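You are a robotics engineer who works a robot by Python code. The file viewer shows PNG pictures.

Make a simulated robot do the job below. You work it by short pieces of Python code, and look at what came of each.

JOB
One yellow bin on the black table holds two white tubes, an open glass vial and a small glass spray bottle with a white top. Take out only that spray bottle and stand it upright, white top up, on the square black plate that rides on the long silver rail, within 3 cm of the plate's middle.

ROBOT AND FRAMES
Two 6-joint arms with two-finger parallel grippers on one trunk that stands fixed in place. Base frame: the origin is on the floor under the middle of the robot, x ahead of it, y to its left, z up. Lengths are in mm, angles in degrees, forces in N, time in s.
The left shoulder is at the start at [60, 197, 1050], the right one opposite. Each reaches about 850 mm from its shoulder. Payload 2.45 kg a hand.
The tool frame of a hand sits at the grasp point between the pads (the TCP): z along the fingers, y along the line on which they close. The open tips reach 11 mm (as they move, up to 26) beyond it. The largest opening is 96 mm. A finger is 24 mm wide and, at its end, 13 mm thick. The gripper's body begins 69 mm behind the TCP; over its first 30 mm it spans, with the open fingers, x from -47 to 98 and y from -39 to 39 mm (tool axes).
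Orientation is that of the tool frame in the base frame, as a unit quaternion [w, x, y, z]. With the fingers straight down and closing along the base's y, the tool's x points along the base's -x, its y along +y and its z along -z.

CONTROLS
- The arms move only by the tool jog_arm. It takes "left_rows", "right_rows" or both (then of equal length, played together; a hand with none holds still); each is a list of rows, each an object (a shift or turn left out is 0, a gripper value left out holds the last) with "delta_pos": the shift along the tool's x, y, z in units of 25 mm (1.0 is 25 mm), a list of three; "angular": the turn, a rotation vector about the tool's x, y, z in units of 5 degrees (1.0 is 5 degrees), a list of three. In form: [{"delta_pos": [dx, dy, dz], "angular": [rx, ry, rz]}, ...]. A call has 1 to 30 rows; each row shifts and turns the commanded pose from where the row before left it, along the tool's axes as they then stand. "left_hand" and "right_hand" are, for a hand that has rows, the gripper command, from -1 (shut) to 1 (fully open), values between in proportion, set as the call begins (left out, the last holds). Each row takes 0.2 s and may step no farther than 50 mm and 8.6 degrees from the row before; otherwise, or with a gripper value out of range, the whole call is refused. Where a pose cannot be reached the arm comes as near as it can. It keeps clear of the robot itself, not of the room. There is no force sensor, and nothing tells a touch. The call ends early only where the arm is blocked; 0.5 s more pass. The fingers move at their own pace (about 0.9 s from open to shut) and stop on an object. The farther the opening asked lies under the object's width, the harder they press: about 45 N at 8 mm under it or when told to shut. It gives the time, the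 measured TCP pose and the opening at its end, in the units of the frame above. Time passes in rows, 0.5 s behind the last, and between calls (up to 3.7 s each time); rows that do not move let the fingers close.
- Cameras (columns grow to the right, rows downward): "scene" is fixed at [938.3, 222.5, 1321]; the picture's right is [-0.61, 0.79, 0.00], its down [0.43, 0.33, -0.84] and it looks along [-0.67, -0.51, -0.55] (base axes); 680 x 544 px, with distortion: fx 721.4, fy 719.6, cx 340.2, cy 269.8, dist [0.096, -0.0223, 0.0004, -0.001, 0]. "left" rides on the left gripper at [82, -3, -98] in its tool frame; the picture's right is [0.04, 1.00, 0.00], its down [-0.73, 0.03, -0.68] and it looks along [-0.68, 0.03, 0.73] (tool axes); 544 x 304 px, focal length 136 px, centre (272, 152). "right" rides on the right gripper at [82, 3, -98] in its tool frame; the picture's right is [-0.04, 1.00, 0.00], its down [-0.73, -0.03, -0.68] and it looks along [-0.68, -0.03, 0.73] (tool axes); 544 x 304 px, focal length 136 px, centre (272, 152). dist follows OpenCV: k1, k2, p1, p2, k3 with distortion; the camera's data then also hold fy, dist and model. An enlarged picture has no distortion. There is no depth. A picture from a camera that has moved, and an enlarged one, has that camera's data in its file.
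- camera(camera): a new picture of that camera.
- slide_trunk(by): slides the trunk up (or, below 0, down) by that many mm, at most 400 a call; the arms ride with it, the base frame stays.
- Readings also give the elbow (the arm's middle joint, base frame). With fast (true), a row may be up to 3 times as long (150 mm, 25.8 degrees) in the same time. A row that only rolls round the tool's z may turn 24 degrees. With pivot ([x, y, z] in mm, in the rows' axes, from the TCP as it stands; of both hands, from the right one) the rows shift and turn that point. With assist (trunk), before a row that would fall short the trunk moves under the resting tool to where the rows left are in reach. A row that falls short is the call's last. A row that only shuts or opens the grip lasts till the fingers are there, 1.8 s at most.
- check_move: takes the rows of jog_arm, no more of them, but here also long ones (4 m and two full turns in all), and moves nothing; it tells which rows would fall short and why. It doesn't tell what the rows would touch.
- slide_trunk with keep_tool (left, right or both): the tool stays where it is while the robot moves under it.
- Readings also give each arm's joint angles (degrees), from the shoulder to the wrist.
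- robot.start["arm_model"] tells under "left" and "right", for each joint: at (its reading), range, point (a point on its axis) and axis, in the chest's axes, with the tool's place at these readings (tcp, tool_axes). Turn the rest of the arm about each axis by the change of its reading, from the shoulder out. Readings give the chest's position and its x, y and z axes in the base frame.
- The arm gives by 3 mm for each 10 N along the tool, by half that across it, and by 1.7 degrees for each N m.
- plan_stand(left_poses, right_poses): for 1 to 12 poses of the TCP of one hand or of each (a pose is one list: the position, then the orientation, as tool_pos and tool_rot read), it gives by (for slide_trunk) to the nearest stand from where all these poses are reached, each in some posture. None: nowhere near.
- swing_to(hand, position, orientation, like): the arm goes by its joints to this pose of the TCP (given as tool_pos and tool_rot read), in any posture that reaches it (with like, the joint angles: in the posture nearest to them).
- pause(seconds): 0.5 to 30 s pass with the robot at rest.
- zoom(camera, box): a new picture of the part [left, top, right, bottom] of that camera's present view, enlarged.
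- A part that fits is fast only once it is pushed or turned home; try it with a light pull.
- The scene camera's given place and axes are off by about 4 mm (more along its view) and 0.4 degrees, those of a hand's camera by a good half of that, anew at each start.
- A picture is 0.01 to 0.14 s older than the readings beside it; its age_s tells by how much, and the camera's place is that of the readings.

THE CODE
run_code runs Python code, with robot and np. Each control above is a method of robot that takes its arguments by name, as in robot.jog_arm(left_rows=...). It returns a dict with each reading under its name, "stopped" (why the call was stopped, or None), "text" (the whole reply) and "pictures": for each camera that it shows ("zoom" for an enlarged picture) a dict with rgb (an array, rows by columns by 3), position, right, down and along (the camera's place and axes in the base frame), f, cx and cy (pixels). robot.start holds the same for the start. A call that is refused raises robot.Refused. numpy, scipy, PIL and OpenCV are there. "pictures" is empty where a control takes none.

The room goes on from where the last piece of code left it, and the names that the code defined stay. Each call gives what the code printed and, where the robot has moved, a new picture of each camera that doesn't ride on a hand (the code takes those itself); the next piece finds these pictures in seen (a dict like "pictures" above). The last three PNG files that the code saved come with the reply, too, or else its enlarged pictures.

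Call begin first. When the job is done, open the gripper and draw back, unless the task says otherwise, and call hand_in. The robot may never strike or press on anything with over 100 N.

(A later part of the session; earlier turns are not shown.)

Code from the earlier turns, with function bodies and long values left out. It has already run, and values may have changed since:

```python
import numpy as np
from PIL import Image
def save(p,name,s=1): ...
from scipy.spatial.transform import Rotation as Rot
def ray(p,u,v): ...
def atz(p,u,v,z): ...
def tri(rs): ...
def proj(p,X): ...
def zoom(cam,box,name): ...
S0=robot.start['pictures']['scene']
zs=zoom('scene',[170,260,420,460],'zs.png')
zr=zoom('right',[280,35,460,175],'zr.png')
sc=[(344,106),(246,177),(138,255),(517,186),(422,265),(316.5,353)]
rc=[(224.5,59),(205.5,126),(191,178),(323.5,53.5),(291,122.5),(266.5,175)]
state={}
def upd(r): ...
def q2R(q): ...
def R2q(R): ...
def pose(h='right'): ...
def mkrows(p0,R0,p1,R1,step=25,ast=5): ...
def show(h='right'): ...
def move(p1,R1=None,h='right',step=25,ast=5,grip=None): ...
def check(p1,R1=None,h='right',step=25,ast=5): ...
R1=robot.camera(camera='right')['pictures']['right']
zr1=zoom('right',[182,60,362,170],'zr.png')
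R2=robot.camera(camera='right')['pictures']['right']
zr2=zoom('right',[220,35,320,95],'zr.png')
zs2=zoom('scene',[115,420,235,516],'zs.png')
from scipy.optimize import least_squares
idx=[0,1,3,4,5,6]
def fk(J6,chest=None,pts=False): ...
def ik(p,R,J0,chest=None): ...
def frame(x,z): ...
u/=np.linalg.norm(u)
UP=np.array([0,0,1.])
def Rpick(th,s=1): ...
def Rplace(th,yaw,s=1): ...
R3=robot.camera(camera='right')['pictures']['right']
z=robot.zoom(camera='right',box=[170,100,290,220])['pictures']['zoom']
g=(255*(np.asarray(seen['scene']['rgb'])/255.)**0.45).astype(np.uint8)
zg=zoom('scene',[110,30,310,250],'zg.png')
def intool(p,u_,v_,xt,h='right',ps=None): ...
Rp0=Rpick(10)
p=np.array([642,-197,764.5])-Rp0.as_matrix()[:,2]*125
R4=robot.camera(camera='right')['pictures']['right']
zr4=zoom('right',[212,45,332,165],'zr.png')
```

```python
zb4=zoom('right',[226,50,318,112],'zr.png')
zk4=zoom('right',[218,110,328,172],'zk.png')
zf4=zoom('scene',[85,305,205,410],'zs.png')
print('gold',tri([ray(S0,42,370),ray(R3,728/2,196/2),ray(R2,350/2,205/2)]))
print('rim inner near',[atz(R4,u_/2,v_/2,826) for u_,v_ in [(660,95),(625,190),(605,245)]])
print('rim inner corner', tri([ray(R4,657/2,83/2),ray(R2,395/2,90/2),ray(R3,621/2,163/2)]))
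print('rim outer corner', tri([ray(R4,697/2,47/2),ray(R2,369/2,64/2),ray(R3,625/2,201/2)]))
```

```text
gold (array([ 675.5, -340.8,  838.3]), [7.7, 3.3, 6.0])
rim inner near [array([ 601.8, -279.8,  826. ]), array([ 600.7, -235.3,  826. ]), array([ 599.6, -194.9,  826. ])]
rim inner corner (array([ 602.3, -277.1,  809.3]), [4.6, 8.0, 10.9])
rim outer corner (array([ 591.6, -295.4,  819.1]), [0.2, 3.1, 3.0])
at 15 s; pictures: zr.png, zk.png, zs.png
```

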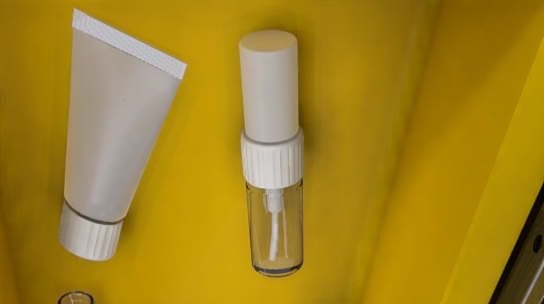

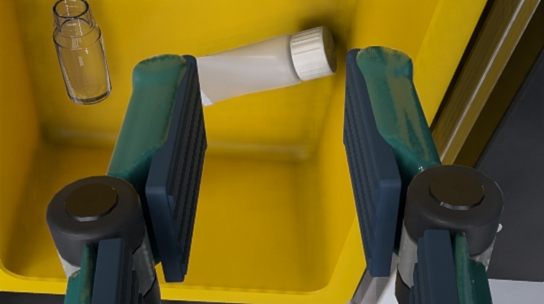

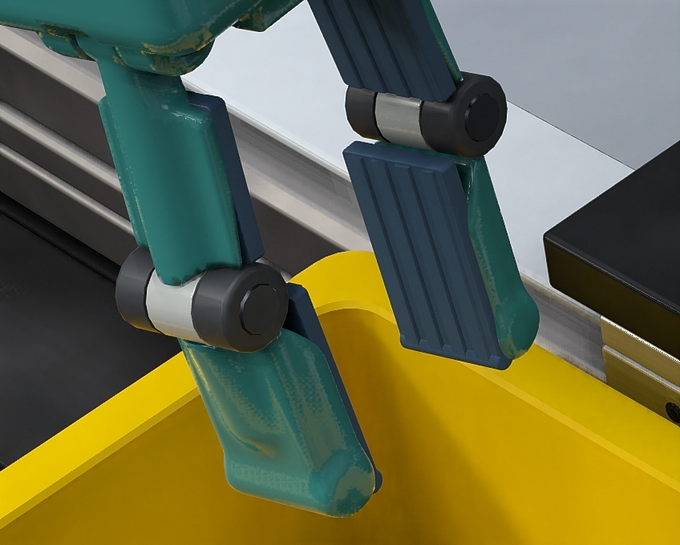

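```python
def toolpose_from_cam(p):
    # tool pose from nominal right camera mount
    Mc=np.c_[p['right'],p['down'],p['along']]
    Mt=Mc@Mct.T
    return np.array(p['position'])-Mt@pct,Mt
P4,Rr4=pose();M4=Rr4.as_matrix()
Mct=M4.T@np.c_[R4['right'],R4['down'],R4['along']];pct=M4.T@(np.array(R4['position'])-P4);print(pct)
obs=[]
for i in range(6):
    obs+= [('s%d'%i,'S',zs,sc[i]),('s%d'%i,'R',zr,rc[i])]
for i,uv in zip([1,4,2,5],[(490,13),(623,6),(503,120.5),(612,115)]):obs.append(('s%d'%i,'R',R1,((uv[0]-.5)/2,(uv[1]-.5)/2)))
for i,uv in zip([5,4,3,2,1,0],[(493.5,41),(433.5,99),(384,145.5),(558,160),(504,196),(458,227)]):obs.append(('s%d'%i,'R',R3,((uv[0]-.5)/2,(uv[1]-.5)/2)))
for i,uv in zip([2,1,0,5,4],[(693,229),(781.5,239),(863,248),(700,317.5),(761,322)]):obs.append(('s%d'%i,'R',R4,((uv[0]-.5)/2,(uv[1]-.5)/2)))
obs+=[('top','S',zs2,(168,204)),('top','R',zr2,(132,191)),('top','R',zb4,(268,41)),
      ('bot','S',zs2,(492,347)),('bot','R',zr2,(322,144)),('bot','R',zb4,(277,264)),
      ('tc','S',zs2,(105,319)),('tc','R',zr2,(170,255)),('tc','R',zb4,(187,64)),('tc','R',zr1,(230,131))]
names=sorted(set(o[0] for o in obs))
X0={n:tri([ray(o[2],*o[3]) for o in obs if o[0]==n])[0] for n in names}
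def adj(p,kind,e):
    q=dict(p);Mc=np.c_[p['right'],p['down'],p['along']]
    q['position']=np.array(p['position'])+Mc@e[:3]
    M=Mc@Rot.from_rotvec(np.radians(e[3:])).as_matrix()
    q['right'],q['down'],q['along']=M.T;return q
g2=15.85
fo=[('S',zf4,(403,347),1,1,0),('S',zf4,(507,368),-1,1,0),('S',zf4,(344,153),1,1,1),('S',zf4,(441,173),-1,1,1),
    ('R',zk4,(347,50),1,1,0),('R',zk4,(344,140),-1,1,0),('R',zk4,(381,181),1,1,1),('R',zk4,(371,275),-1,1,1),
    ('R',zk4,(195,57),1,-1,0),('R',zk4,(206,147),-1,-1,0),('R',zk4,(165,188),1,-1,1),('R',zk4,(182,280),-1,-1,1)]
def res(v):
    E={'S':v[:6],'R':v[6:12]};w,zt,zr_,gy=v[12:16];X=dict(zip(names,v[16:].reshape(-1,3)))
    out=[]
    for n,k,p,uv in obs:
        d=np.linalg.norm(X[n]-p['position'])
        out+=list((proj(adj(p,k,E[k]),X[n])-uv)/p['f']*d/(0.8 if k=='R' else 0.4))
    for k,p,uv,sx,sy,rear in fo:
        Xw=P4+M4@np.array([sx*w,sy*gy,zr_ if rear else zt]);d=np.linalg.norm(Xw-p['position'])
        out+=list((proj(adj(p,k,E[k]),Xw)-uv)/p['f']*d/0.7)
    out+=list(v[:3]/np.array([3,3,5]))+list(v[3:6]/0.3)+list(v[6:9]/1.8)+list(v[9:12]/0.2)+[(gy-g2)/0.5]
    return np.array(out)
v0=np.r_[np.zeros(12),11,23,-20,g2,np.concatenate([X0[n] for n in names])]
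s=least_squares(res,v0);v=s.x
np.set_printoptions(precision=2,suppress=True)
print(v[:6],v[6:12],v[12:16],np.sqrt(np.mean(s.fun**2)))
XB=dict(zip(names,v[16:].reshape(-1,3)))
for n in names:print(n,XB[n])
EE={'S':v[:6],'R':v[6:12]}
print('plate',np.mean([XB['s%d'%i] for i in range(6)],0))
print('rim inner near',[atz(adj(R4,'R',EE['R']),u_/2,v_/2,824) for u_,v_ in [(660,95),(625,190),(605,245)]])
for uv in [(242,150),(304,150),(247,200),(303,200),(240,70),(298,70)]:print(atz(adj(zb4,'R',EE['R']),*uv,XB['top'][2]))
```

```text
[ 79.5   3.5 -97.3]
[-17.01 -36.81  -1.56  -1.51   0.88  -1.69] [-7.48 17.9  -8.15  0.99  0.59  1.58] [ 10.69  -1.53 -42.    15.86] 8.28264167807832
bot [ 638.83 -174.41  783.36]
s0 [ 440.46 -220.83  861.74]
s1 [ 498.87 -221.69  861.44]
s2 [ 557.05 -223.34  860.84]
s3 [ 437.64 -137.14  864.91]
s4 [ 494.95 -141.17  869.64]
s5 [ 551.56 -140.73  867.01]
tc [ 672.64 -232.7   777.88]
top [ 650.92 -242.2   781.08]
plate [ 496.76 -180.82  864.26]
rim inner near [array([ 596.14, -272.48,  824.  ]), array([ 595.77, -221.68,  824.  ]), array([ 595.23, -176.11,  824.  ])]
[ 655.58 -214.19  781.08]
[ 636.84 -216.18  781.08]
[ 652.63 -198.81  781.08]
[ 634.67 -200.67  781.08]
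[ 657.99 -235.61  781.08]
[ 641.95 -237.37  781.08]
at 15 s; pictures: none, as the robot has not moved
```

```python
r0=res(v0)
for i,o in enumerate(obs):print(o[0],o[1],o[3],r0[2*i:2*i+2])
for j,o in enumerate(fo):print(o[0],o[2:],r0[2*len(obs)+2*j:2*len(obs)+2*j+2])
print(state['right_tool_pos'],R4['position'],zk4['position'],zb4['position'],zr4['position'])
```

```text
s0 S (344, 106) [ 3.56 11.51]
s0 R (224.5, 59) [1.1  3.08]
s1 S (246, 177) [ 5.31 11.6 ]
s1 R (205.5, 126) [1.74 3.67]
s2 S (138, 255) [5.25 9.75]
s2 R (191, 178) [1.12 3.08]
s3 S (517, 186) [1.08 5.92]
s3 R (323.5, 53.5) [1.59 2.97]
s4 S (422, 265) [ -3.08 -22.04]
s4 R (291, 122.5) [2.43 0.14]
s5 S (316.5, 353) [  2.83 -31.27]
s5 R (266.5, 175) [ 3.17 -0.96]
s1 R (244.75, 6.25) [-6.76 -1.97]
s4 R (311.25, 2.75) [-14.26 -21.37]
s2 R (251.25, 60.0) [-5.57 -0.76]
s5 R (305.75, 57.25) [-12.39 -14.73]
s5 R (246.5, 20.25) [-5.59 27.24]
s4 R (216.5, 49.25) [-1.78 21.27]
s3 R (191.75, 72.5) [0.22 5.81]
s2 R (278.75, 79.75) [0.38 0.48]
s1 R (251.75, 97.75) [0.24 1.01]
s0 R (228.75, 113.25) [1.07 2.51]
s2 R (346.25, 114.25) [2.85 1.65]
s1 R (390.5, 119.25) [4.85 1.55]
s0 R (431.25, 123.75) [11.35  0.87]
s5 R (349.75, 158.5) [-50.32   3.75]
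s4 R (380.25, 160.75) [-54.11   2.7 ]
top S (168, 204) [4.22 1.96]
top R (132, 191) [-4.02 -0.1 ]
top R (268, 41) [-1.72  2.05]
bot S (492, 347) [1.98 2.44]
bot R (322, 144) [-3.87 -1.1 ]
bot R (277, 264) [-1.19  2.45]
tc S (105, 319) [6.68 3.74]
tc R (170, 255) [-3.15 -1.29]
tc R (187, 64) [-2.22  3.39]
tc R (230, 131) [-2.78  1.2 ]
S ((403, 347), 1, 1, 0) [1.22 6.86]
S ((507, 368), -1, 1, 0) [-1.85  6.79]
S ((344, 153), 1, 1, 1) [-0.85  6.46]
S ((441, 173), -1, 1, 1) [-1.52  6.01]
R ((347, 50), 1, 1, 0) [-1.28 -0.98]
R ((344, 140), -1, 1, 0) [-1.6  -1.83]
R ((381, 181), 1, 1, 1) [-3.48  1.38]
R ((371, 275), -1, 1, 1) [-3.35  1.39]
R ((195, 57), 1, -1, 0) [-2.55 -1.43]
R ((206, 147), -1, -1, 0) [-2.45 -2.68]
R ((165, 188), 1, -1, 1) [-0.75  1.16]
R ((182, 280), -1, -1, 1) [-0.54  1.28]
[645.4, -217.9, 888.0] [ 658.3 -312.4  969.9] [ 658.3 -312.4  969.9] [ 658.3 -312.4  969.9] [ 658.3 -312.4  969.9]
at 15 s; pictures: none, as the robot has not moved
```

```python
obs[25]=('s4',)+obs[25][1:];obs[26]=('s3',)+obs[26][1:]
X0={n:tri([ray(o[2],*o[3]) for o in obs if o[0]==n])[0] for n in names}
v0=np.r_[np.zeros(12),11,23,-20,g2,np.concatenate([X0[n] for n in names])]
s=least_squares(res,v0,loss='soft_l1');v=s.x
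print(v[:6],v[6:12],v[12:16],np.sqrt(np.mean(s.fun**2)))
XB=dict(zip(names,v[16:].reshape(-1,3)))
for n in names:print(n,XB[n])
EE={'S':v[:6],'R':v[6:12]}
print('plate',np.mean([XB['s%d'%i] for i in range(6)],0))
print('rim inner near',[atz(adj(R4,'R',EE['R']),u_/2,v_/2,824) for u_,v_ in [(660,95),(625,190),(605,245)]])
for uv in [(242,150),(304,150),(247,200),(303,200),(240,70),(298,70)]:print(atz(adj(zb4,'R',EE['R']),*uv,XB['top'][2]))
print(np.round(s.fun,1))
```

```text
[-1.28  1.08 -3.22 -0.66  0.43  0.06] [-2.34 -4.35 -0.38 -0.33  0.24  0.1 ] [ 11.62  28.72 -13.62  16.8 ] 0.9014815110286046
bot [ 638.24 -172.5   750.32]
s0 [ 431.7  -221.61  830.23]
s1 [ 492.98 -221.55  830.29]
s2 [ 554.07 -221.56  830.65]
s3 [ 431.27 -131.66  830.1 ]
s4 [ 493.16 -131.68  830.83]
s5 [ 554.   -131.41  831.2 ]
tc [ 673.68 -232.64  747.91]
top [ 650.43 -242.77  749.85]
plate [ 492.87 -176.58  830.55]
rim inner near [array([ 604.03, -281.97,  824.  ]), array([ 602.77, -237.59,  824.  ]), array([ 601.45, -197.18,  824.  ])]
[ 654.24 -211.34  749.85]
[ 634.58 -213.86  749.85]
[ 650.95 -194.96  749.85]
[ 632.06 -197.36  749.85]
[ 657.04 -234.08  749.85]
[ 640.24 -236.25  749.85]
[-0.1  0.2  1.6 -0.1  0.3  0.4  0.7  0.6  0.4  0.4 -0.2  0.   0.  -0.
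  1.   0.5 -0.1  0.2  0.3  1.2  1.6  0.2 -0.   0.7 -1.2 -0.1 -0.1 -0.7
 -1.   0.3 -0.4  0.6  0.   0.6 -0.1  0.5 -0.1  1.5  0.2 -0.   0.2  0.4
  0.5  0.4  0.4  0.7 -0.2  0.   0.  -0.3 -0.6 -0.3 -0.5 -1.6  0.2 -0.4
  0.8 -0.1 -0.8 -0.7  0.3 -0.3  0.2 -0.  -1.  -0.5  0.1 -0.1  0.2 -0.3
 -1.8  0.2 -0.7 -0.5 -0.8 -1.2 -2.5 -0.8 -2.4  0.2 -1.8  0.1  1.9 -0.9
  1.4 -1.2 -0.6  0.  -0.5  0.1 -0.9 -1.2 -0.7 -2.   1.6 -0.1  1.8  0.1
 -0.4  0.4 -0.6 -2.2  1.4  0.2 -1.3 -2.4 -0.2 -1.6  1.2  0.5  1.9]
at 15 s; pictures: none, as the robot has not moved
```

```python
def Rpick2(th,ro):
    # th: lean toward the bottle's top; ro: lean away from the near wall, about the bottle's axis
    R=Rpick(th);side=np.cross(UP,u)
    Q=Rot.from_rotvec(-u*np.radians(ro))
    R=Q*R
    return R
Rg=Rpick2(15,4);print(Rg.as_matrix())
if Rg.as_matrix()[0,2]>Rpick(15).as_matrix()[0,2]:Rg=Rpick2(15,-4);print('flip',Rg.as_matrix())
G=np.array([642.3,-199,764.5]);zg_=Rg.as_matrix()[:,2]
for d in (90,70,55,16,2):
    print(d,G-zg_*d,ik(G-zg_*d,Rg,np.array(state['right_joint angles'])[idx]))
print(check(G-zg_*70,Rg))
print(check(G-zg_*5,Rg))
```

```text
[[ 0.15 -0.98 -0.11]
 [-0.95 -0.17  0.24]
 [-0.26  0.07 -0.96]]
90 [ 652.24 -220.92  851.22] (array([   6.35,   75.48,   23.72,   -6.51,   86.54, -103.77]), np.float64(6.029544057769155e-12))
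70 [ 650.03 -216.05  831.95] (array([   6.56,   75.11,   28.48,   -6.58,   82.16, -103.48]), np.float64(1.920527307485221e-11))
55 [ 648.37 -212.4   817.5 ] (array([   6.71,   75.43,   30.75,   -6.64,   79.56, -103.33]), np.float64(7.103156217718745e-13))
16 [ 644.07 -202.9   779.92] (array([   7.13,   77.56,   33.95,   -6.83,   74.22, -103.09]), np.float64(3.430464520009226e-13))
2 [ 642.52 -199.49  766.43] (array([   7.28,   78.66,   34.39,   -6.9 ,   72.68, -103.04]), np.float64(5.806297776353089e-13))
every row is in reach
every row is in reach
at 15 s; pictures: scene
```

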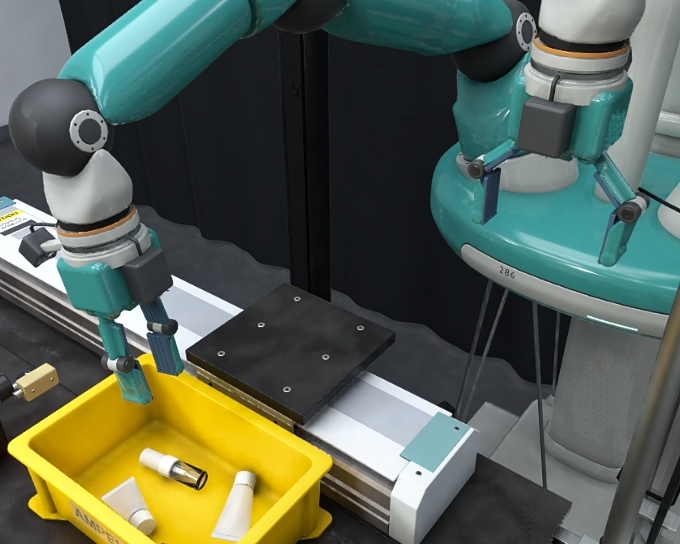

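```python
zgo=zoom('scene',[0,345,100,425],'a.png')
def crop(p,box,s,name,gam=1):
    a=(255*(np.asarray(p['rgb'])/255.)**gam).astype(np.uint8)
    im=Image.fromarray(a).crop(box);im.resize((im.width*s,im.height*s),Image.BICUBIC).save(name)
crop(zr1,(20,130,140,250),6,'b.png',0.7)
crop(R3,(340,65,440,130),9,'c.png',0.7)
```

```text
at 15 s; pictures: a.png, b.png, c.png
```

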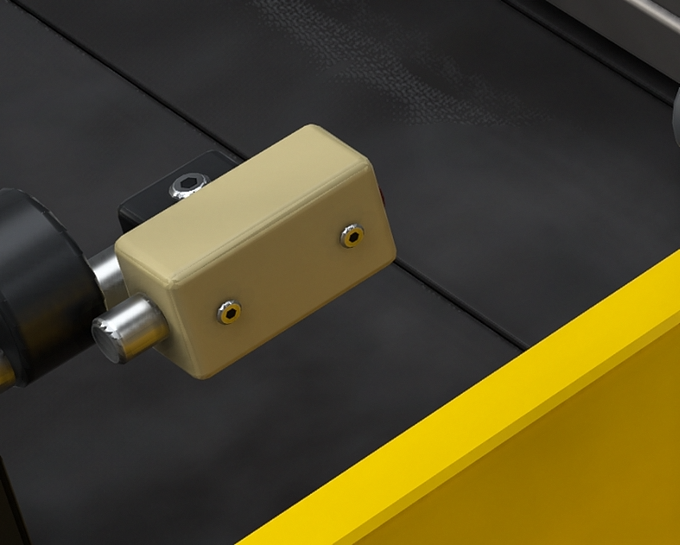

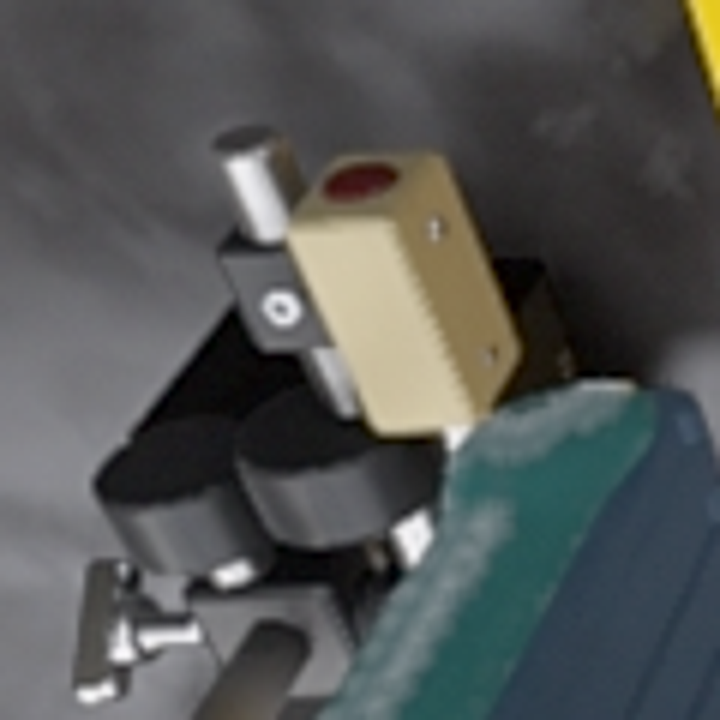

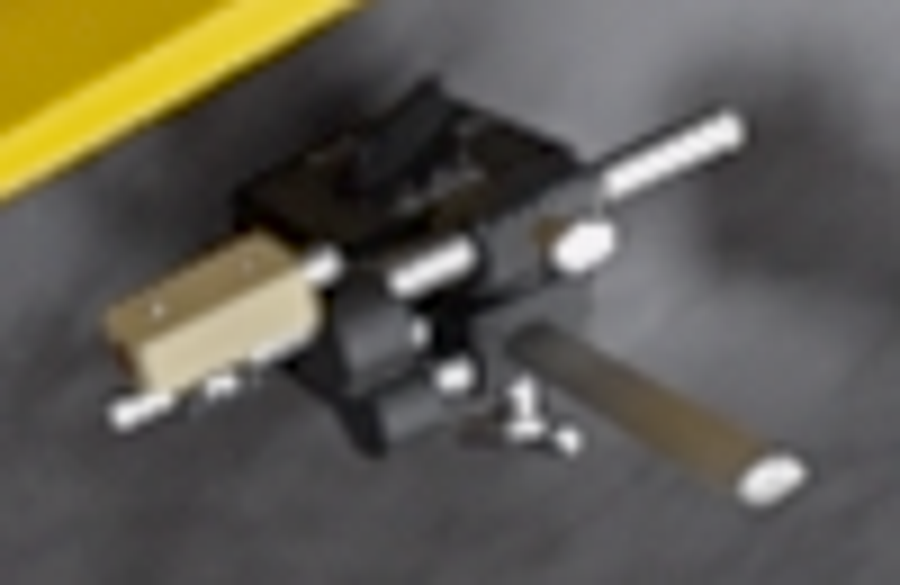

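```python
def A_(p,k):return adj(p,k,EE[k])
b_=lambda x,y:(20+x/6,130+y/6)
c_=lambda x,y:(340+x/9,65+y/9)
for n,a,b,c in [('screw near',(351,236),(437,228),(158,307)),('screw far',(229,312),(491,355),(249,262)),('top corner near +y',(372,160),(388,218),(137,353)),('top corner far +y',(172,287),(470,425),(300,270)),('top near -y',(312,123),(288,225),(155,395))]:
    print(n,tri([ray(zgo,*a),ray(zr1,*b_(*b)),ray(R3,*c_(*c))]),tri([ray(A_(zgo,'S'),*a),ray(A_(zr1,'R'),*b_(*b)),ray(A_(R3,'R'),*c_(*c))]))
zc=zoom('scene',[0,180,150,300],'a.png')
zl2=zoom('left',[60,110,240,240],'b.png')
```

```text
screw near (array([ 670.6 , -342.02,  825.03]), [3.4, 3.0, 0.6]) (array([ 672.16, -344.3 ,  814.74]), [0.8, 0.6, 1.3])
screw far (array([ 690.68, -342.33,  824.47]), [3.6, 3.1, 1.8]) (array([ 692.58, -344.34,  814.66]), [0.5, 0.6, 1.1])
top corner near +y (array([ 663.11, -343.82,  834.  ]), [3.7, 3.6, 1.9]) (array([ 664.48, -346.2 ,  823.81]), [0.7, 1.1, 1.7])
top corner far +y (array([ 696.73, -344.61,  832.62]), [3.3, 2.8, 2.0]) (array([ 698.67, -346.53,  823.21]), [0.9, 0.6, 1.1])
top near -y (array([ 664.11, -357.2 ,  834.27]), [4.0, 3.4, 1.2]) (array([ 665.43, -359.74,  824.22]), [0.4, 0.7, 1.2])
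at 15 s; pictures: a.png, b.png
```

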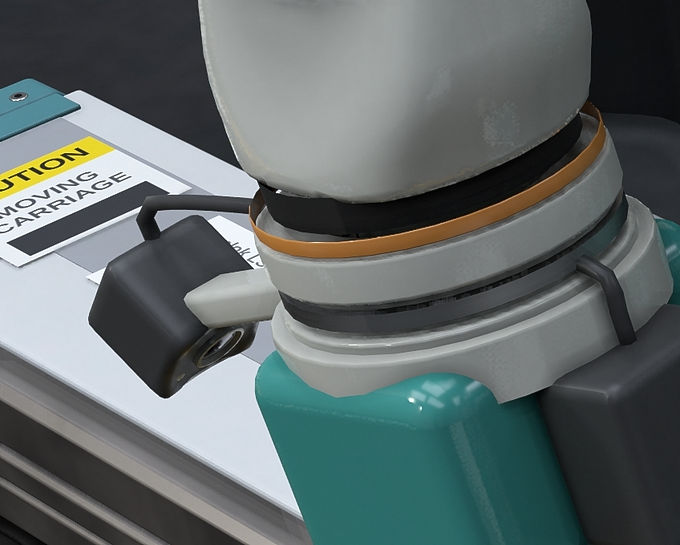

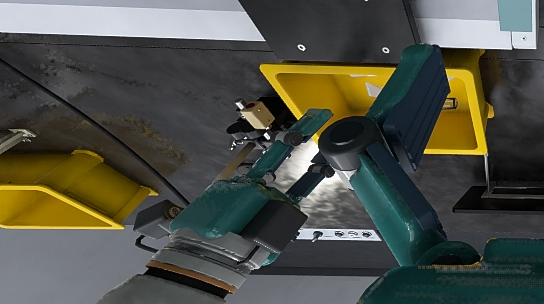

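```python
G=np.array([642.5,-199,758.])
r=move(G-zg_*70,Rg,step=15,ast=3)
R5=robot.camera(camera='right')['pictures']['right'];save(R5,'r.png',2)
zb5=zoom('right',[200,75,350,160],'zr.png')
zs5=zoom('scene',[90,385,230,497],'zs.png')
```

```text
t 16.3 stopped None pos [ 650.9 -215.1  825. ] gap 31.7 J [6.6, 74.4, 0.0, 30.7, -6.7, 80.2, -103.2] elbow [391.9, -250.5, 1089.9] chest [1.0, -0.1, 1049.7]
  x [0.144, -0.956, -0.256] y [-0.984, -0.166, 0.067] z [-0.106, 0.242, -0.964]
at 16 s; pictures: scene, r.png, zr.png, zs.png
```

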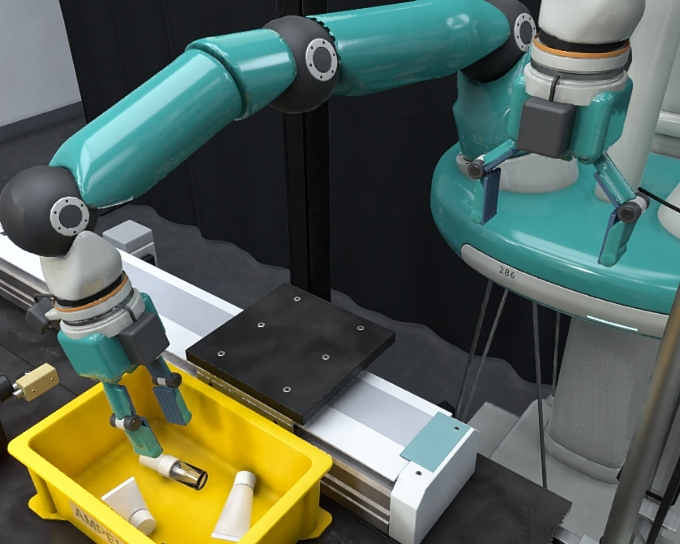

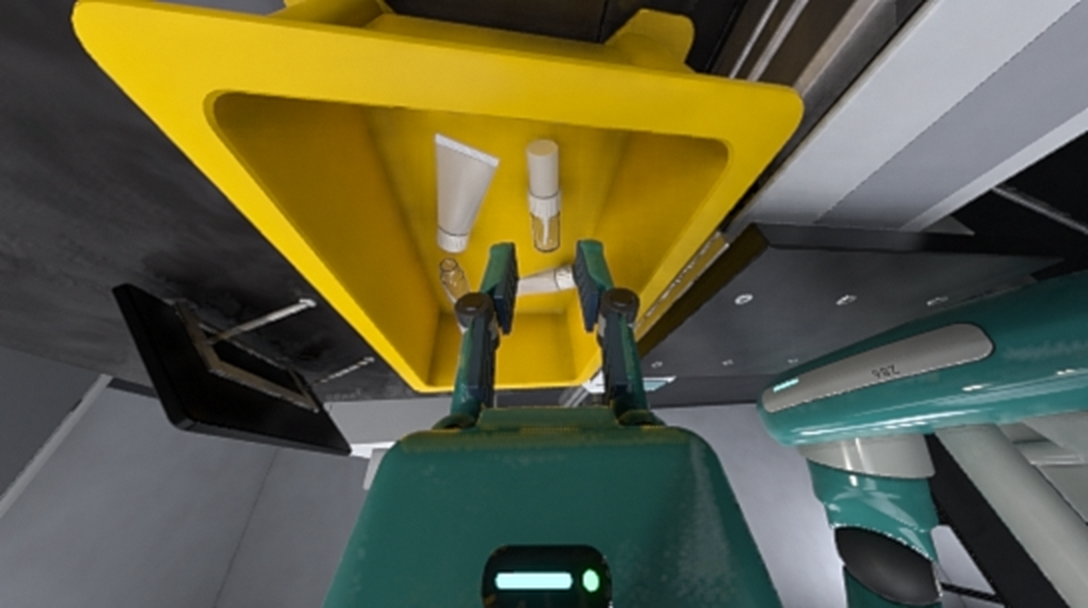

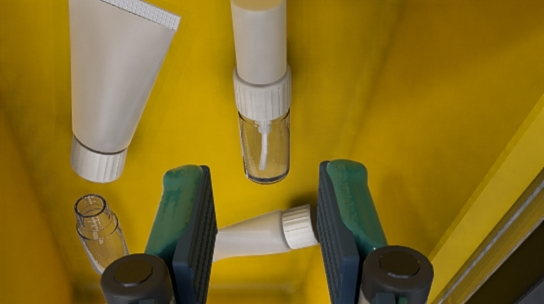

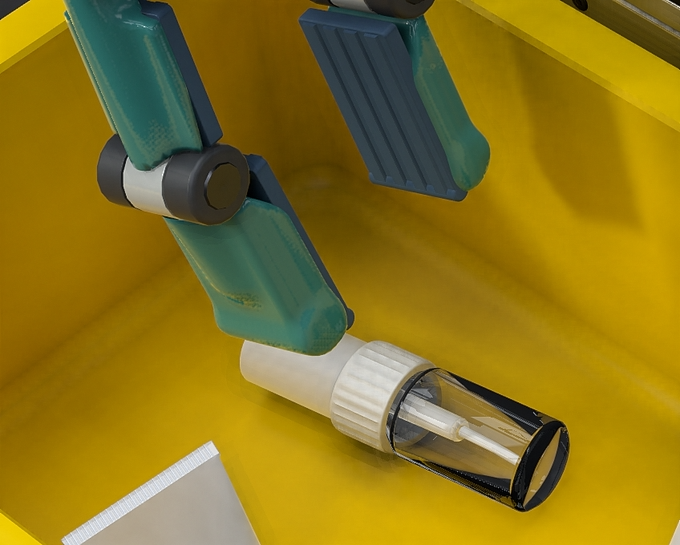

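```python
zb5b=zoom('right',[226,62,318,130],'zr.png')
pct=np.array([82,3,-98.])
al=np.array([-0.68,-0.03,0.73]);
print(Mct)
T4=toolpose_from_cam(R4);T5=toolpose_from_cam(R5);print(T4[0],T5[0],pose()[0])
```

```text
[[-0.04 -0.73 -0.68]
 [ 1.   -0.03 -0.03]
 [ 0.   -0.68  0.73]]
[ 644.46 -215.42  887.8 ] [ 648.39 -214.34  825.09] [ 650.9 -215.1  825. ]
at 16 s; pictures: zr.png
```

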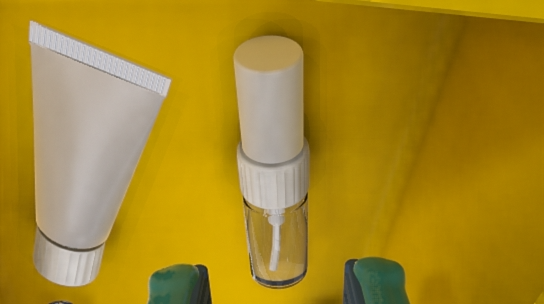

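```python
obs2=[(n,k,p,((uv[0]+.25,uv[1]+.25) if p['rgb'].shape[0]==304 and abs(p['f']-135.6)<1 else uv)) for n,k,p,uv in obs]
obs2+=[('top','R',zb5b,(268,54)),('bot','R',zb5b,(279,273)),('tc','R',zb5b,(171,78)),('tc','S',zs5,(212,441)),('bot','S',zs5,(541,466)),
       ('td','R',zb5b,(30,20)),('td','S',zs5,(62,541)),('td','R',zb4,(74,8)),
       ('g1','S',zgo,(351,236)),('g1','R',zr1,b_(437,228)),('g1','R',R3,c_(158,307)),('g2','S',zgo,(229,312)),('g2','R',zr1,b_(491,355)),('g2','R',R3,c_(249,262))]
fo2=[o+(4,) for o in fo]+[('S',zs5,(371,181),1,1,0,5),('S',zs5,(463,200),-1,1,0,5),('S',zs5,(300,17),1,1,1,5),('S',zs5,(386,36),-1,1,1,5)]
names=sorted(set(o[0] for o in obs2))
X0={n:tri([ray(o[2],*o[3]) for o in obs2 if o[0]==n])[0] for n in names}
keys=sorted(set(tuple(o[2]['position']) for o in obs2 if o[1]=='R'))
def fit(sp=0.7,sr=0.1):
    nk=len(keys)
    def res(v):
        E={'S':v[:6],'R':v[6:12]};w,zt,zr_,gy=v[12:16];N=dict(zip(keys,v[16:16+6*nk].reshape(-1,6)));X=dict(zip(names,v[16+6*nk:].reshape(-1,3)))
        out=[]
        for n,k,p,uv in obs2:
            d=np.linalg.norm(X[n]-p['position']);e=E[k]+(N[tuple(p['position'])] if k=='R' else 0)
            out+=list((proj(adj(p,k,e),X[n])-uv)/p['f']*d/(0.7 if k=='R' else 0.4))
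        for k,p,uv,sx,sy,rear,t in fo2:
            Rc={4:R4,5:R5}[t];n_=N[tuple(Rc['position'])]
            Pt,Mt=toolpose_from_cam(adj(Rc,'R',n_))
            Xw=Pt+Mt@np.array([sx*w,sy*gy,zr_ if rear else zt]);d=np.linalg.norm(Xw-p['position'])
            out+=list((proj(adj(p,k,E[k]+(n_ if k=='R' else 0)),Xw)-uv)/p['f']*d/0.7)
        out+=list(v[:3]/np.array([3,3,5]))+list(v[3:6]/0.35)+list(v[6:9]/2)+list(v[9:12]/0.25)+[(gy-g2)/0.5]
        out+=list((v[16:16+6*nk].reshape(-1,6)/np.array([sp]*3+[sr]*3)).ravel())
        return np.array(out)
    v0=np.r_[np.zeros(12),11,23,-20,g2,np.zeros(6*nk),np.concatenate([X0[n] for n in names])]
    s=least_squares(res,v0);v=s.x
    print(v[:6],v[6:12],v[12:16],np.sqrt(np.mean(s.fun**2)))
    X=dict(zip(names,v[16+6*nk:].reshape(-1,3)));N=dict(zip(keys,v[16:16+6*nk].reshape(-1,6)))
    Pt,Mt=toolpose_from_cam(adj(R5,'R',N[tuple(R5['position'])]))
    for n in ('top','bot','tc','g1'):print(n,X[n],Mt.T@(X[n]-Pt))
    print('plate',np.mean([X['s%d'%i] for i in range(6)],0),'tool',Pt)
    return v,X,N
v,XB,NN=fit(0.7,0.1)
v_,XB_,_=fit(0.1,0.02)
v_,XB_,_=fit(1.5,0.2)
EE={'S':v[:6],'R':v[6:12]}
```

```text
[ 1.93  2.37 -4.17 -0.4   0.21  0.09] [-1.12 -0.44 -1.36  0.22  0.02 -0.01] [ 11.91  26.58 -16.14  16.88] 0.5540264456824577
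top [ 649.78 -243.12  752.02] [46.69 -0.98 63.58]
bot [ 637.66 -172.7   752.58] [-22.57  -0.83  81.16]
tc [ 672.73 -233.35  749.53] [ 41.32 -25.37  65.88]
g1 [ 671.48 -344.59  816.51] [130.57  -1.04 -25.24]
plate [ 492.69 -176.61  833.32] tool [ 648.74 -213.85  825.26]
[ 3.31  2.64 -6.25 -0.34  0.14  0.23] [-1.62 -0.03 -2.77  0.09  0.09 -0.03] [ 11.98  25.83 -17.    16.87] 0.7246534864133083
top [ 650.08 -243.43  752.68] [46.49 -1.61 62.74]
bot [ 637.96 -172.76  753.13] [-22.98  -1.5   80.51]
tc [ 673.16 -233.51  750.3 ] [ 40.97 -26.13  64.93]
g1 [ 672.03 -344.36  818.16] [129.61  -1.84 -26.96]
plate [ 492.44 -176.54  833.64] tool [ 648.44 -214.25  825.1 ]
[ 1.32  2.06 -2.12 -0.37  0.2   0.01] [-1.   -0.2  -1.21  0.24  0.01 -0.01] [ 11.86  26.17 -16.41  16.82] 0.509077135673399
top [ 649.45 -243.07  753.09] [46.57 -0.82 63.21]
bot [ 637.35 -172.9   753.72] [-22.48  -0.63  80.6 ]
tc [ 672.32 -233.32  750.59] [ 41.23 -25.11  65.56]
g1 [ 671.16 -344.25  817.21] [130.36  -1.07 -25.1 ]
plate [ 492.97 -176.93  834.4 ] tool [ 648.4  -213.74  825.91]
at 16 s; pictures: none, as the robot has not moved
```

```python
def rel(dp,rv=(0,0,0),h='right',step=10,ast=3,grip=None):
    rows=mkrows(np.zeros(3),Rot.identity(),np.array(dp,float),Rot.from_rotvec(np.radians(rv)),step,ast)
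    kw={h+'_rows':rows}
    if grip is not None:kw[h+'_hand']=grip
    r=upd(robot.jog_arm(**kw))
    if r['stopped']:print(r['text'])
    show(h);return r
Rg2=Rpick2(12,3)
if Rg2.as_matrix()[0,2]>Rpick(12).as_matrix()[0,2]:Rg2=Rpick2(12,-3)
dR=Rg.inv()*Rg2;print(np.degrees(dR.as_rotvec()))
A=np.array([5.5,-0.9,73.8])
r=rel(A-dR.apply([0,0,20.7+14]),np.degrees(dR.as_rotvec()),step=8,ast=1)
R6=robot.camera(camera='right')['pictures']['right'];save(R6,'r.png',2)
zb6=zoom('right',[215,80,335,160],'zr.png')
zs6=zoom('scene',[100,395,240,507],'zs.png')
```

```text
[ 0.97  3.   -0.23]
t 17.6 stopped None pos [ 646.8 -209.1  787.2] gap 31.7 J [6.5, 74.3, 0.0, 38.9, -9.4, 70.7, -101.5] elbow [389.8, -253.8, 1090.8] chest [0.9, 0.0, 1049.7]
  x [0.15, -0.966, -0.212] y [-0.986, -0.163, 0.045] z [-0.078, 0.202, -0.976]
at 18 s; pictures: scene, r.png, zr.png, zs.png
```

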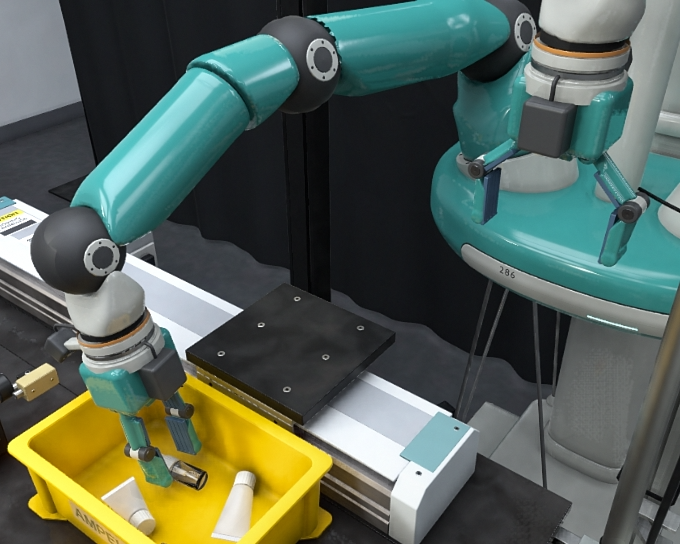

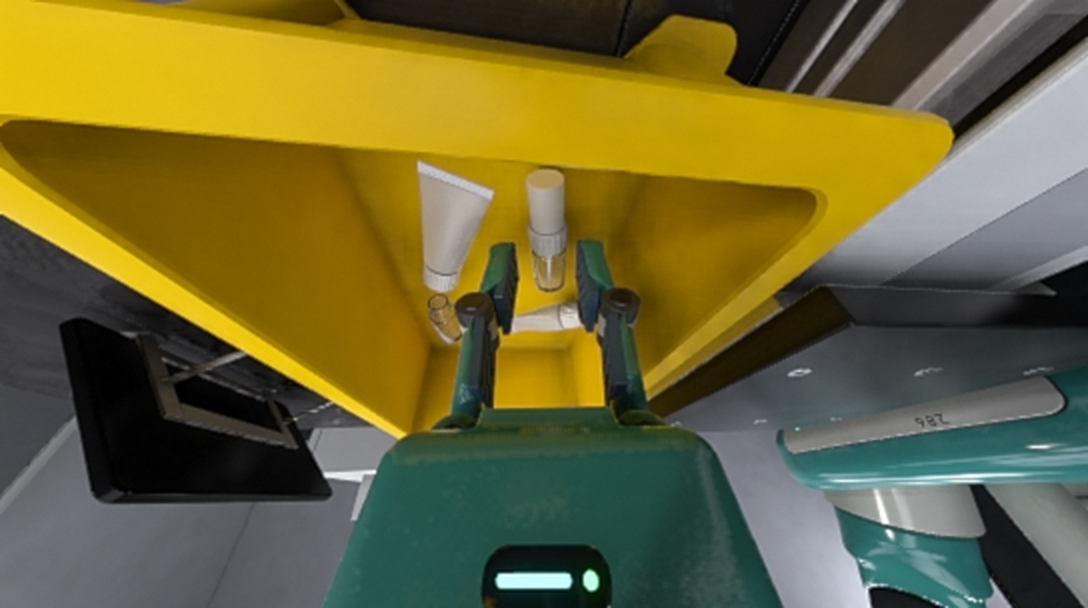

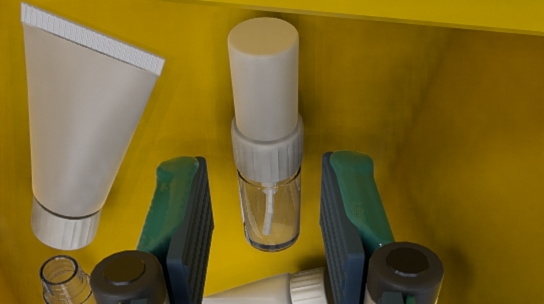

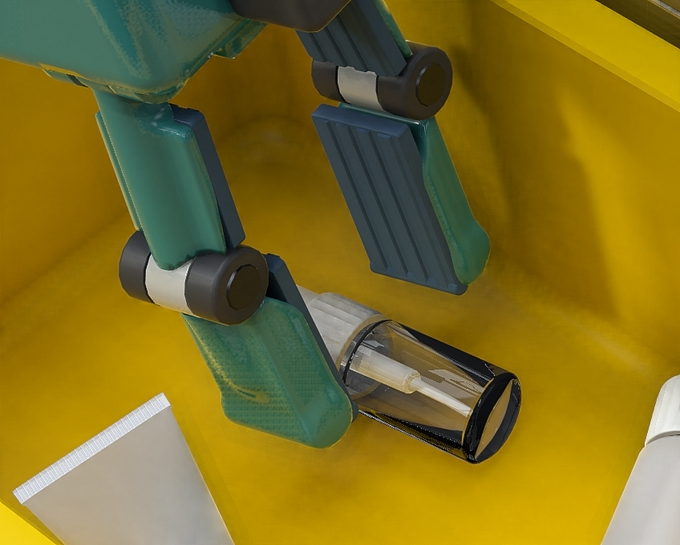

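```python
obs2+=[('top','R',zb6,(263,37)),('bot','R',zb6,(272,234)),('tc','R',zb6,(165,59)),('td','R',zb6,(22,2)),('tc','S',zs6,(163,393)),('td','S',zs6,(13,492)),('bot','S',zs6,(493,418))]
fo2+=[('S',zs6,(371,269),1,1,0,6),('S',zs6,(464,295),-1,1,0,6),('S',zs6,(312,111),1,1,1,6),('S',zs6,(400,134),-1,1,1,6)]
keys=sorted(set(tuple(o[2]['position']) for o in obs2 if o[1]=='R'))
RC={4:R4,5:R5,6:R6}
def fit(sp=0.7,sr=0.1,ref=6):
    nk=len(keys)
    def res(v):
        E={'S':v[:6],'R':v[6:12]};w,zt,zr_,gy=v[12:16];N=dict(zip(keys,v[16:16+6*nk].reshape(-1,6)));X=dict(zip(names,v[16+6*nk:].reshape(-1,3)))
        out=[]
        for n,k,p,uv in obs2:
            d=np.linalg.norm(X[n]-p['position']);e=E[k]+(N[tuple(p['position'])] if k=='R' else 0)
            out+=list((proj(adj(p,k,e),X[n])-uv)/p['f']*d/(0.7 if k=='R' else 0.4))
        for k,p,uv,sx,sy,rear,t in fo2:
            Rc=RC[t];n_=N[tuple(Rc['position'])]
            Pt,Mt=toolpose_from_cam(adj(Rc,'R',n_))
            Xw=Pt+Mt@np.array([sx*w,sy*gy,zr_ if rear else zt]);d=np.linalg.norm(Xw-p['position'])
            out+=list((proj(adj(p,k,E[k]+(n_ if k=='R' else 0)),Xw)-uv)/p['f']*d/0.7)
        out+=list(v[:3]/np.array([3,3,5]))+list(v[3:6]/0.35)+list(v[6:9]/2)+list(v[9:12]/0.25)+[(gy-g2)/0.5]
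        out+=list((v[16:16+6*nk].reshape(-1,6)/np.array([sp]*3+[sr]*3)).ravel())
        return np.array(out)
    v0=np.r_[np.zeros(12),11,23,-20,g2,np.zeros(6*nk),np.concatenate([X0[n] for n in names])]
    s=least_squares(res,v0);v=s.x
    print(v[:6],v[6:12],v[12:16],np.sqrt(np.mean(s.fun**2)))
    X=dict(zip(names,v[16+6*nk:].reshape(-1,3)));N=dict(zip(keys,v[16:16+6*nk].reshape(-1,6)))
    Pt,Mt=toolpose_from_cam(adj(RC[ref],'R',N[tuple(RC[ref]['position'])]))
    for n in ('top','bot','tc','g1'):print(n,X[n],Mt.T@(X[n]-Pt))
    print('plate',np.mean([X['s%d'%i] for i in range(6)],0),'tool',Pt)
    return v,X,N
v,XB,NN=fit(1.0,0.15)
EE={'S':v[:6],'R':v[6:12]}
def AA(p):
    k=tuple(p['position'])
    if k in NN:return adj(p,'R',EE['R']+NN[k])
    return adj(p,'S',EE['S']) if abs(p['position'][0]-938.3)<1 else adj(p,'R',EE['R'])
print('rim inner corner',tri([ray(AA(R6),822/2,195/2),ray(AA(R5),726/2,145/2),ray(AA(R4),657/2,85/2)]))
print('rim outer corner',tri([ray(AA(R6),948/2,122/2),ray(AA(R5),800/2,93/2),ray(AA(R4),697/2,49/2),ray(AA(S0),146,353)]))
for uv in [(232,140),(303,140),(238,185),(301,185),(228,50),(299,50)]:print(atz(AA(zb6),*uv,XB['top'][2]))
```

```text
[ 1.57  2.56 -3.67 -0.37  0.21  0.03] [-1.12 -0.6  -1.23  0.22  0.01 -0.  ] [ 12.    26.92 -16.02  16.93] 0.5413163885841212
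top [ 649.64 -243.24  751.96] [42.58  0.45 27.49]
bot [ 637.57 -172.9   752.56] [-27.32   0.88  41.94]
tc [ 672.57 -233.55  749.41] [ 37.2  -23.85  30.09]
g1 [ 671.42 -344.75  816.24] [130.4   -1.42 -57.34]
plate [ 492.75 -176.85  833.44] tool [ 645.88 -207.53  787.73]
rim inner corner (array([ 604.45, -284.2 ,  821.46]), [0.4, 0.6, 0.2])
rim outer corner (array([ 591.81, -297.38,  819.46]), [0.5, 0.5, 0.6, 1.5])
[ 654.17 -212.07  751.96]
[ 634.12 -213.66  751.96]
[ 650.93 -194.68  751.96]
[ 631.34 -196.07  751.96]
[ 657.27 -239.02  751.96]
[ 640.33 -240.58  751.96]
at 18 s; pictures: none, as the robot has not moved
```

```python
r=rel([0,0.5,15],step=4)
R7=robot.camera(camera='right')['pictures']['right']
zb7=zoom('right',[215,85,335,165],'zr.png')
zs7=zoom('scene',[100,405,240,517],'zs.png')
print(toolpose_from_cam(R7)[0])
```

```text
t 18.8 stopped None pos [ 645.  -206.2  772.5] gap 31.7 J [6.8, 75.4, 0.0, 39.3, -9.5, 69.0, -101.5] elbow [388.8, -248.6, 1084.1] chest [0.8, 0.1, 1049.8]
  x [0.15, -0.966, -0.212] y [-0.986, -0.163, 0.045] z [-0.078, 0.202, -0.976]
[ 644.78 -206.49  772.98]
at 19 s; pictures: scene, zr.png, zs.png
```

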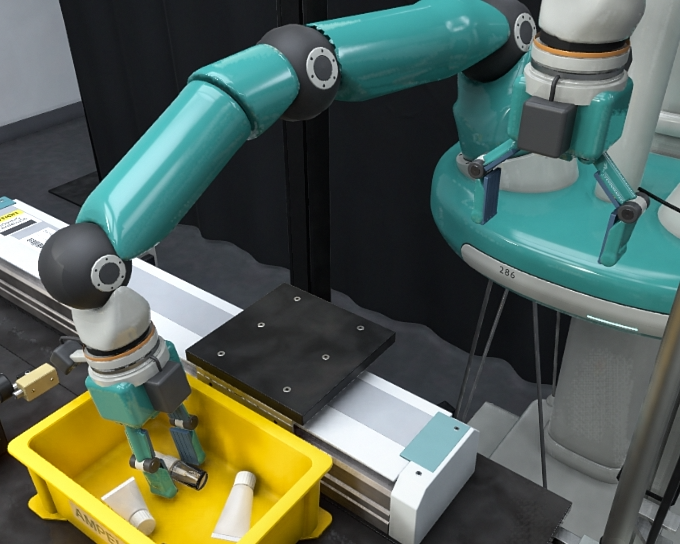

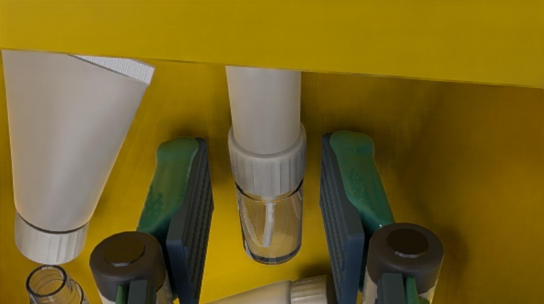

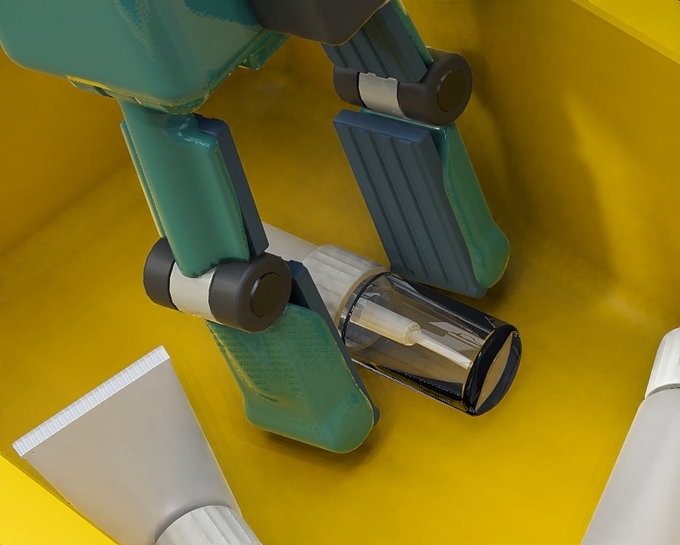

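```python
def grip(g,h='right',n=4):
    r=upd(robot.jog_arm(**{h+'_rows':[{'delta_pos':[0,0,0]}]*n,h+'_hand':g}));show(h);return r
r=grip(-0.72,n=6)
zb8=zoom('right',[215,85,335,165],'zr.png')
zs8=zoom('scene',[100,405,240,517],'zs.png')
```

```text
t 20.6 stopped None pos [ 645.2 -206.   772.7] gap 19.3 J [6.6, 75.9, 0.0, 38.2, -9.7, 69.9, -101.2] elbow [389.9, -250.8, 1079.4] chest [0.7, 0.0, 1049.7]
  x [0.15, -0.966, -0.209] y [-0.985, -0.164, 0.052] z [-0.085, 0.198, -0.977]
at 21 s; pictures: scene, zr.png, zs.png
```

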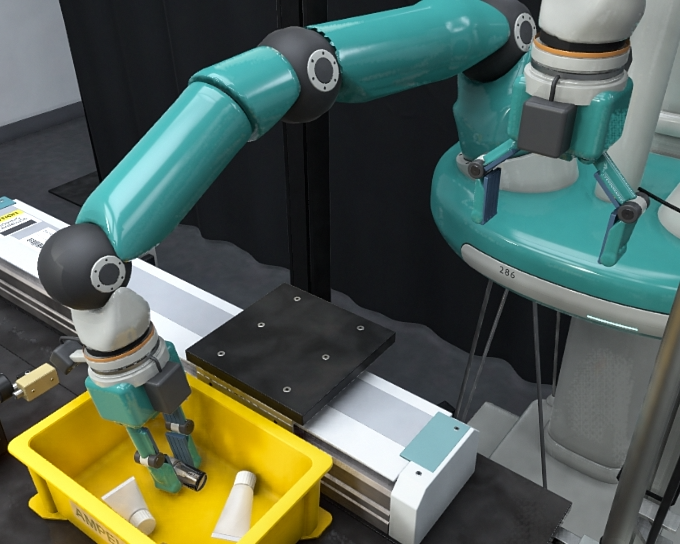

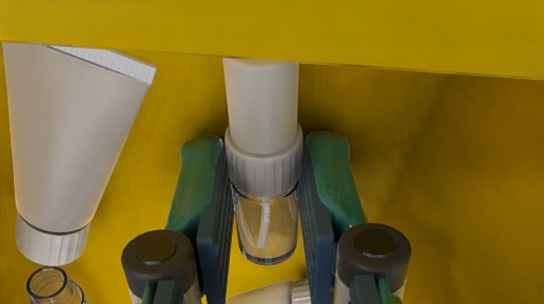

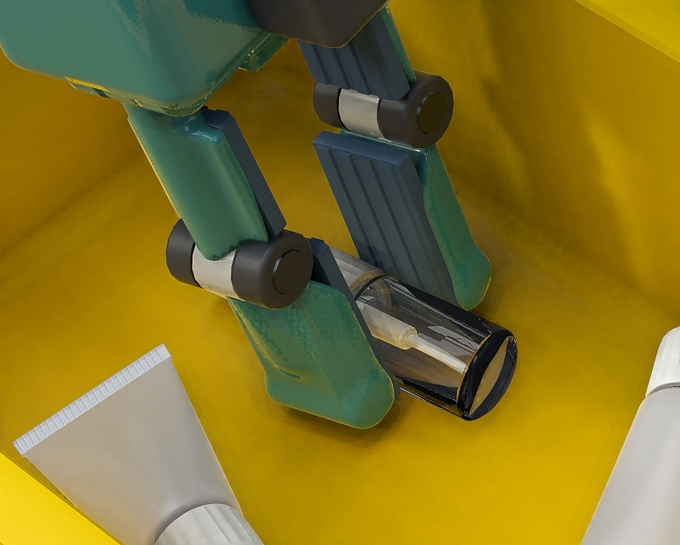

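```python
def relw(dw,**k):
    return rel(pose()[1].inv().apply(dw),**k)
r=relw([0,0,20],step=4)
zb9=zoom('right',[215,85,335,165],'zr.png')
zs9=zoom('scene',[100,395,240,507],'zs.png')
```

```text
t 22.3 stopped None pos [ 646.4 -207.1  792.8] gap 19.7 J [6.0, 73.5, 0.0, 39.7, -9.3, 70.7, -101.0] elbow [388.7, -250.6, 1098.3] chest [0.9, 0.0, 1049.7]
  x [0.152, -0.965, -0.212] y [-0.985, -0.165, 0.045] z [-0.078, 0.202, -0.976]
at 23 s; pictures: scene, zr.png, zs.png
```

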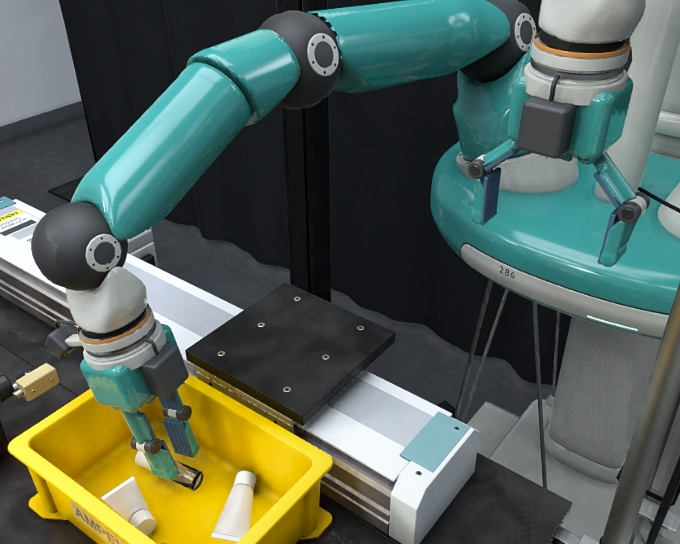

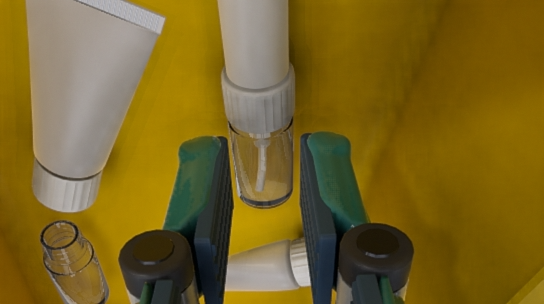

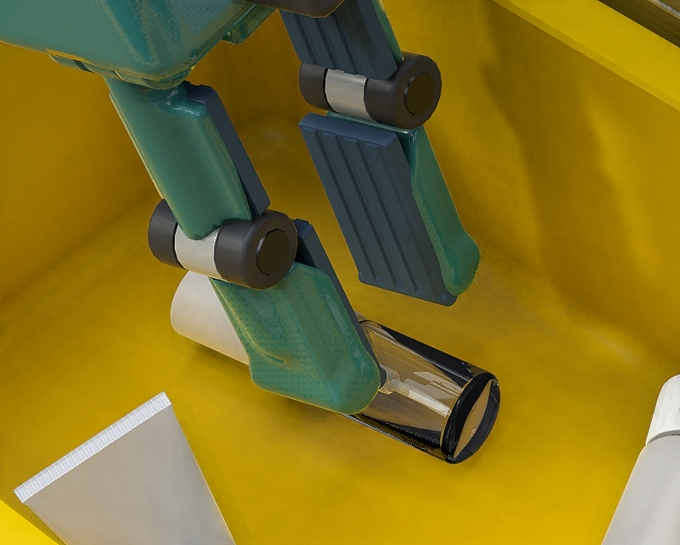

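```python
print(r['text'])
r=upd(robot.pause(seconds=1.0));show()
for g in (-0.72,-0.85,-1,-0.72,-0.35):
    r=grip(g,n=5);print(g,state['right_finger_gap'])
    if g==-1: zs10=zoom('scene',[100,395,240,507],'zs.png');zb10=zoom('right',[215,85,335,165],'zr.png')
print(r['text'])
```

```text
clock: 22.3
left_tool_pos: [435.9, 50.3, 1029.0]
left_tool_rot: [-0.001, 0.0, 1.0, 0.0]
left_finger_gap: 96.1
left_joint angles: [-28.9, 26.5, 0.0, 101.2, -19.5, 63.8, 39.4]
left_elbow: [218.8, 213.6, 1347.7]
right_tool_pos: [646.4, -207.1, 792.8]
right_tool_rot: [-0.052, 0.757, -0.644, -0.096]
right_finger_gap: 19.7
right_joint angles: [6.0, 73.5, 0.0, 39.7, -9.3, 70.7, -101.0]
right_elbow: [388.7, -250.6, 1098.3]
right joints allow a turn about the tool's z of: [270.0, -70.0]
trunk travel left (down, up): [-525.0, 65.0]
chest position: [0.9, 0.0, 1049.7]
chest axes: [[1.0, 0.0, -0.0008], [0.0, 1.0, 0.0], [0.0008, 0.0, 1.0]]
t 23.5 stopped None pos [ 646.3 -207.1  792.6] gap 13.7 J [6.0, 73.5, 0.0, 39.7, -9.3, 70.7, -101.0] elbow [388.7, -250.6, 1098.3] chest [0.8, 0.0, 1049.7]
  x [0.152, -0.965, -0.212] y [-0.985, -0.165, 0.045] z [-0.078, 0.202, -0.976]
t 24.6 stopped None pos [ 646.4 -207.1  792.6] gap 13.7 J [6.0, 73.5, 0.0, 39.7, -9.3, 70.7, -101.0] elbow [388.7, -250.6, 1098.3] chest [0.8, 0.0, 1049.7]
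  x [0.152, -0.965, -0.212] y [-0.985, -0.165, 0.045] z [-0.078, 0.202, -0.976]
-0.72 13.7
t 26.0 stopped None pos [ 646.8 -206.6  792.7] gap 7.2 J [6.1, 73.5, 0.0, 39.7, -9.3, 70.7, -101.1] elbow [388.7, -250.6, 1098.3] chest [0.8, 0.0, 1049.7]
  x [0.152, -0.965, -0.212] y [-0.985, -0.165, 0.045] z [-0.078, 0.202, -0.976]
-0.85 7.2
t 27.6 stopped None pos [ 646.5 -206.4  792.8] gap 0.0 J [6.1, 73.5, 0.0, 39.7, -9.3, 70.8, -101.1] elbow [388.7, -250.6, 1098.3] chest [0.8, 0.0, 1049.7]
  x [0.152, -0.966, -0.211] y [-0.985, -0.165, 0.046] z [-0.08, 0.201, -0.976]
-1 0.0
t 29.2 stopped None pos [ 647.1 -206.4  792.8] gap 14.1 J [6.1, 73.8, 0.0, 39.1, -9.3, 71.1, -101.1] elbow [388.7, -254.2, 1096.0] chest [0.8, 0.0, 1049.7]
  x [0.152, -0.966, -0.211] y [-0.985, -0.165, 0.046] z [-0.08, 0.201, -0.976]
-0.72 14.1
t 30.6 stopped None pos [ 647.  -206.3  792.9] gap 30.9 J [6.1, 73.8, 0.0, 39.1, -9.3, 71.2, -101.1] elbow [391.7, -250.4, 1093.2] chest [0.8, 0.0, 1049.7]
  x [0.148, -0.966, -0.213] y [-0.985, -0.163, 0.051] z [-0.084, 0.202, -0.976]
-0.35 30.9
clock: 30.6
left_tool_pos: [435.8, 50.4, 1029.0]
left_tool_rot: [-0.001, 0.0, 1.0, 0.0]
left_finger_gap: 96.1
left_joint angles: [-28.9, 26.5, 0.0, 101.2, -19.5, 63.8, 39.4]
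left_elbow: [221.5, 209.7, 1347.5]
right_tool_pos: [647.0, -206.3, 792.9]
right_tool_rot: [-0.05, 0.756, -0.645, -0.098]
right_finger_gap: 30.9
right_joint angles: [6.1, 73.8, 0.0, 39.1, -9.3, 71.2, -101.1]
right_elbow: [391.7, -250.4, 1093.2]
right joints allow a turn about the tool's z of: [270.0, -70.0]
trunk travel left (down, up): [-525.0, 65.0]
chest position: [0.8, 0.0, 1049.7]
chest axes: [[1.0, 0.0, -0.0008], [0.0, 1.0, 0.0], [0.0008, 0.0, 1.0]]
at 31 s; pictures: scene, zs.png, zr.png
```

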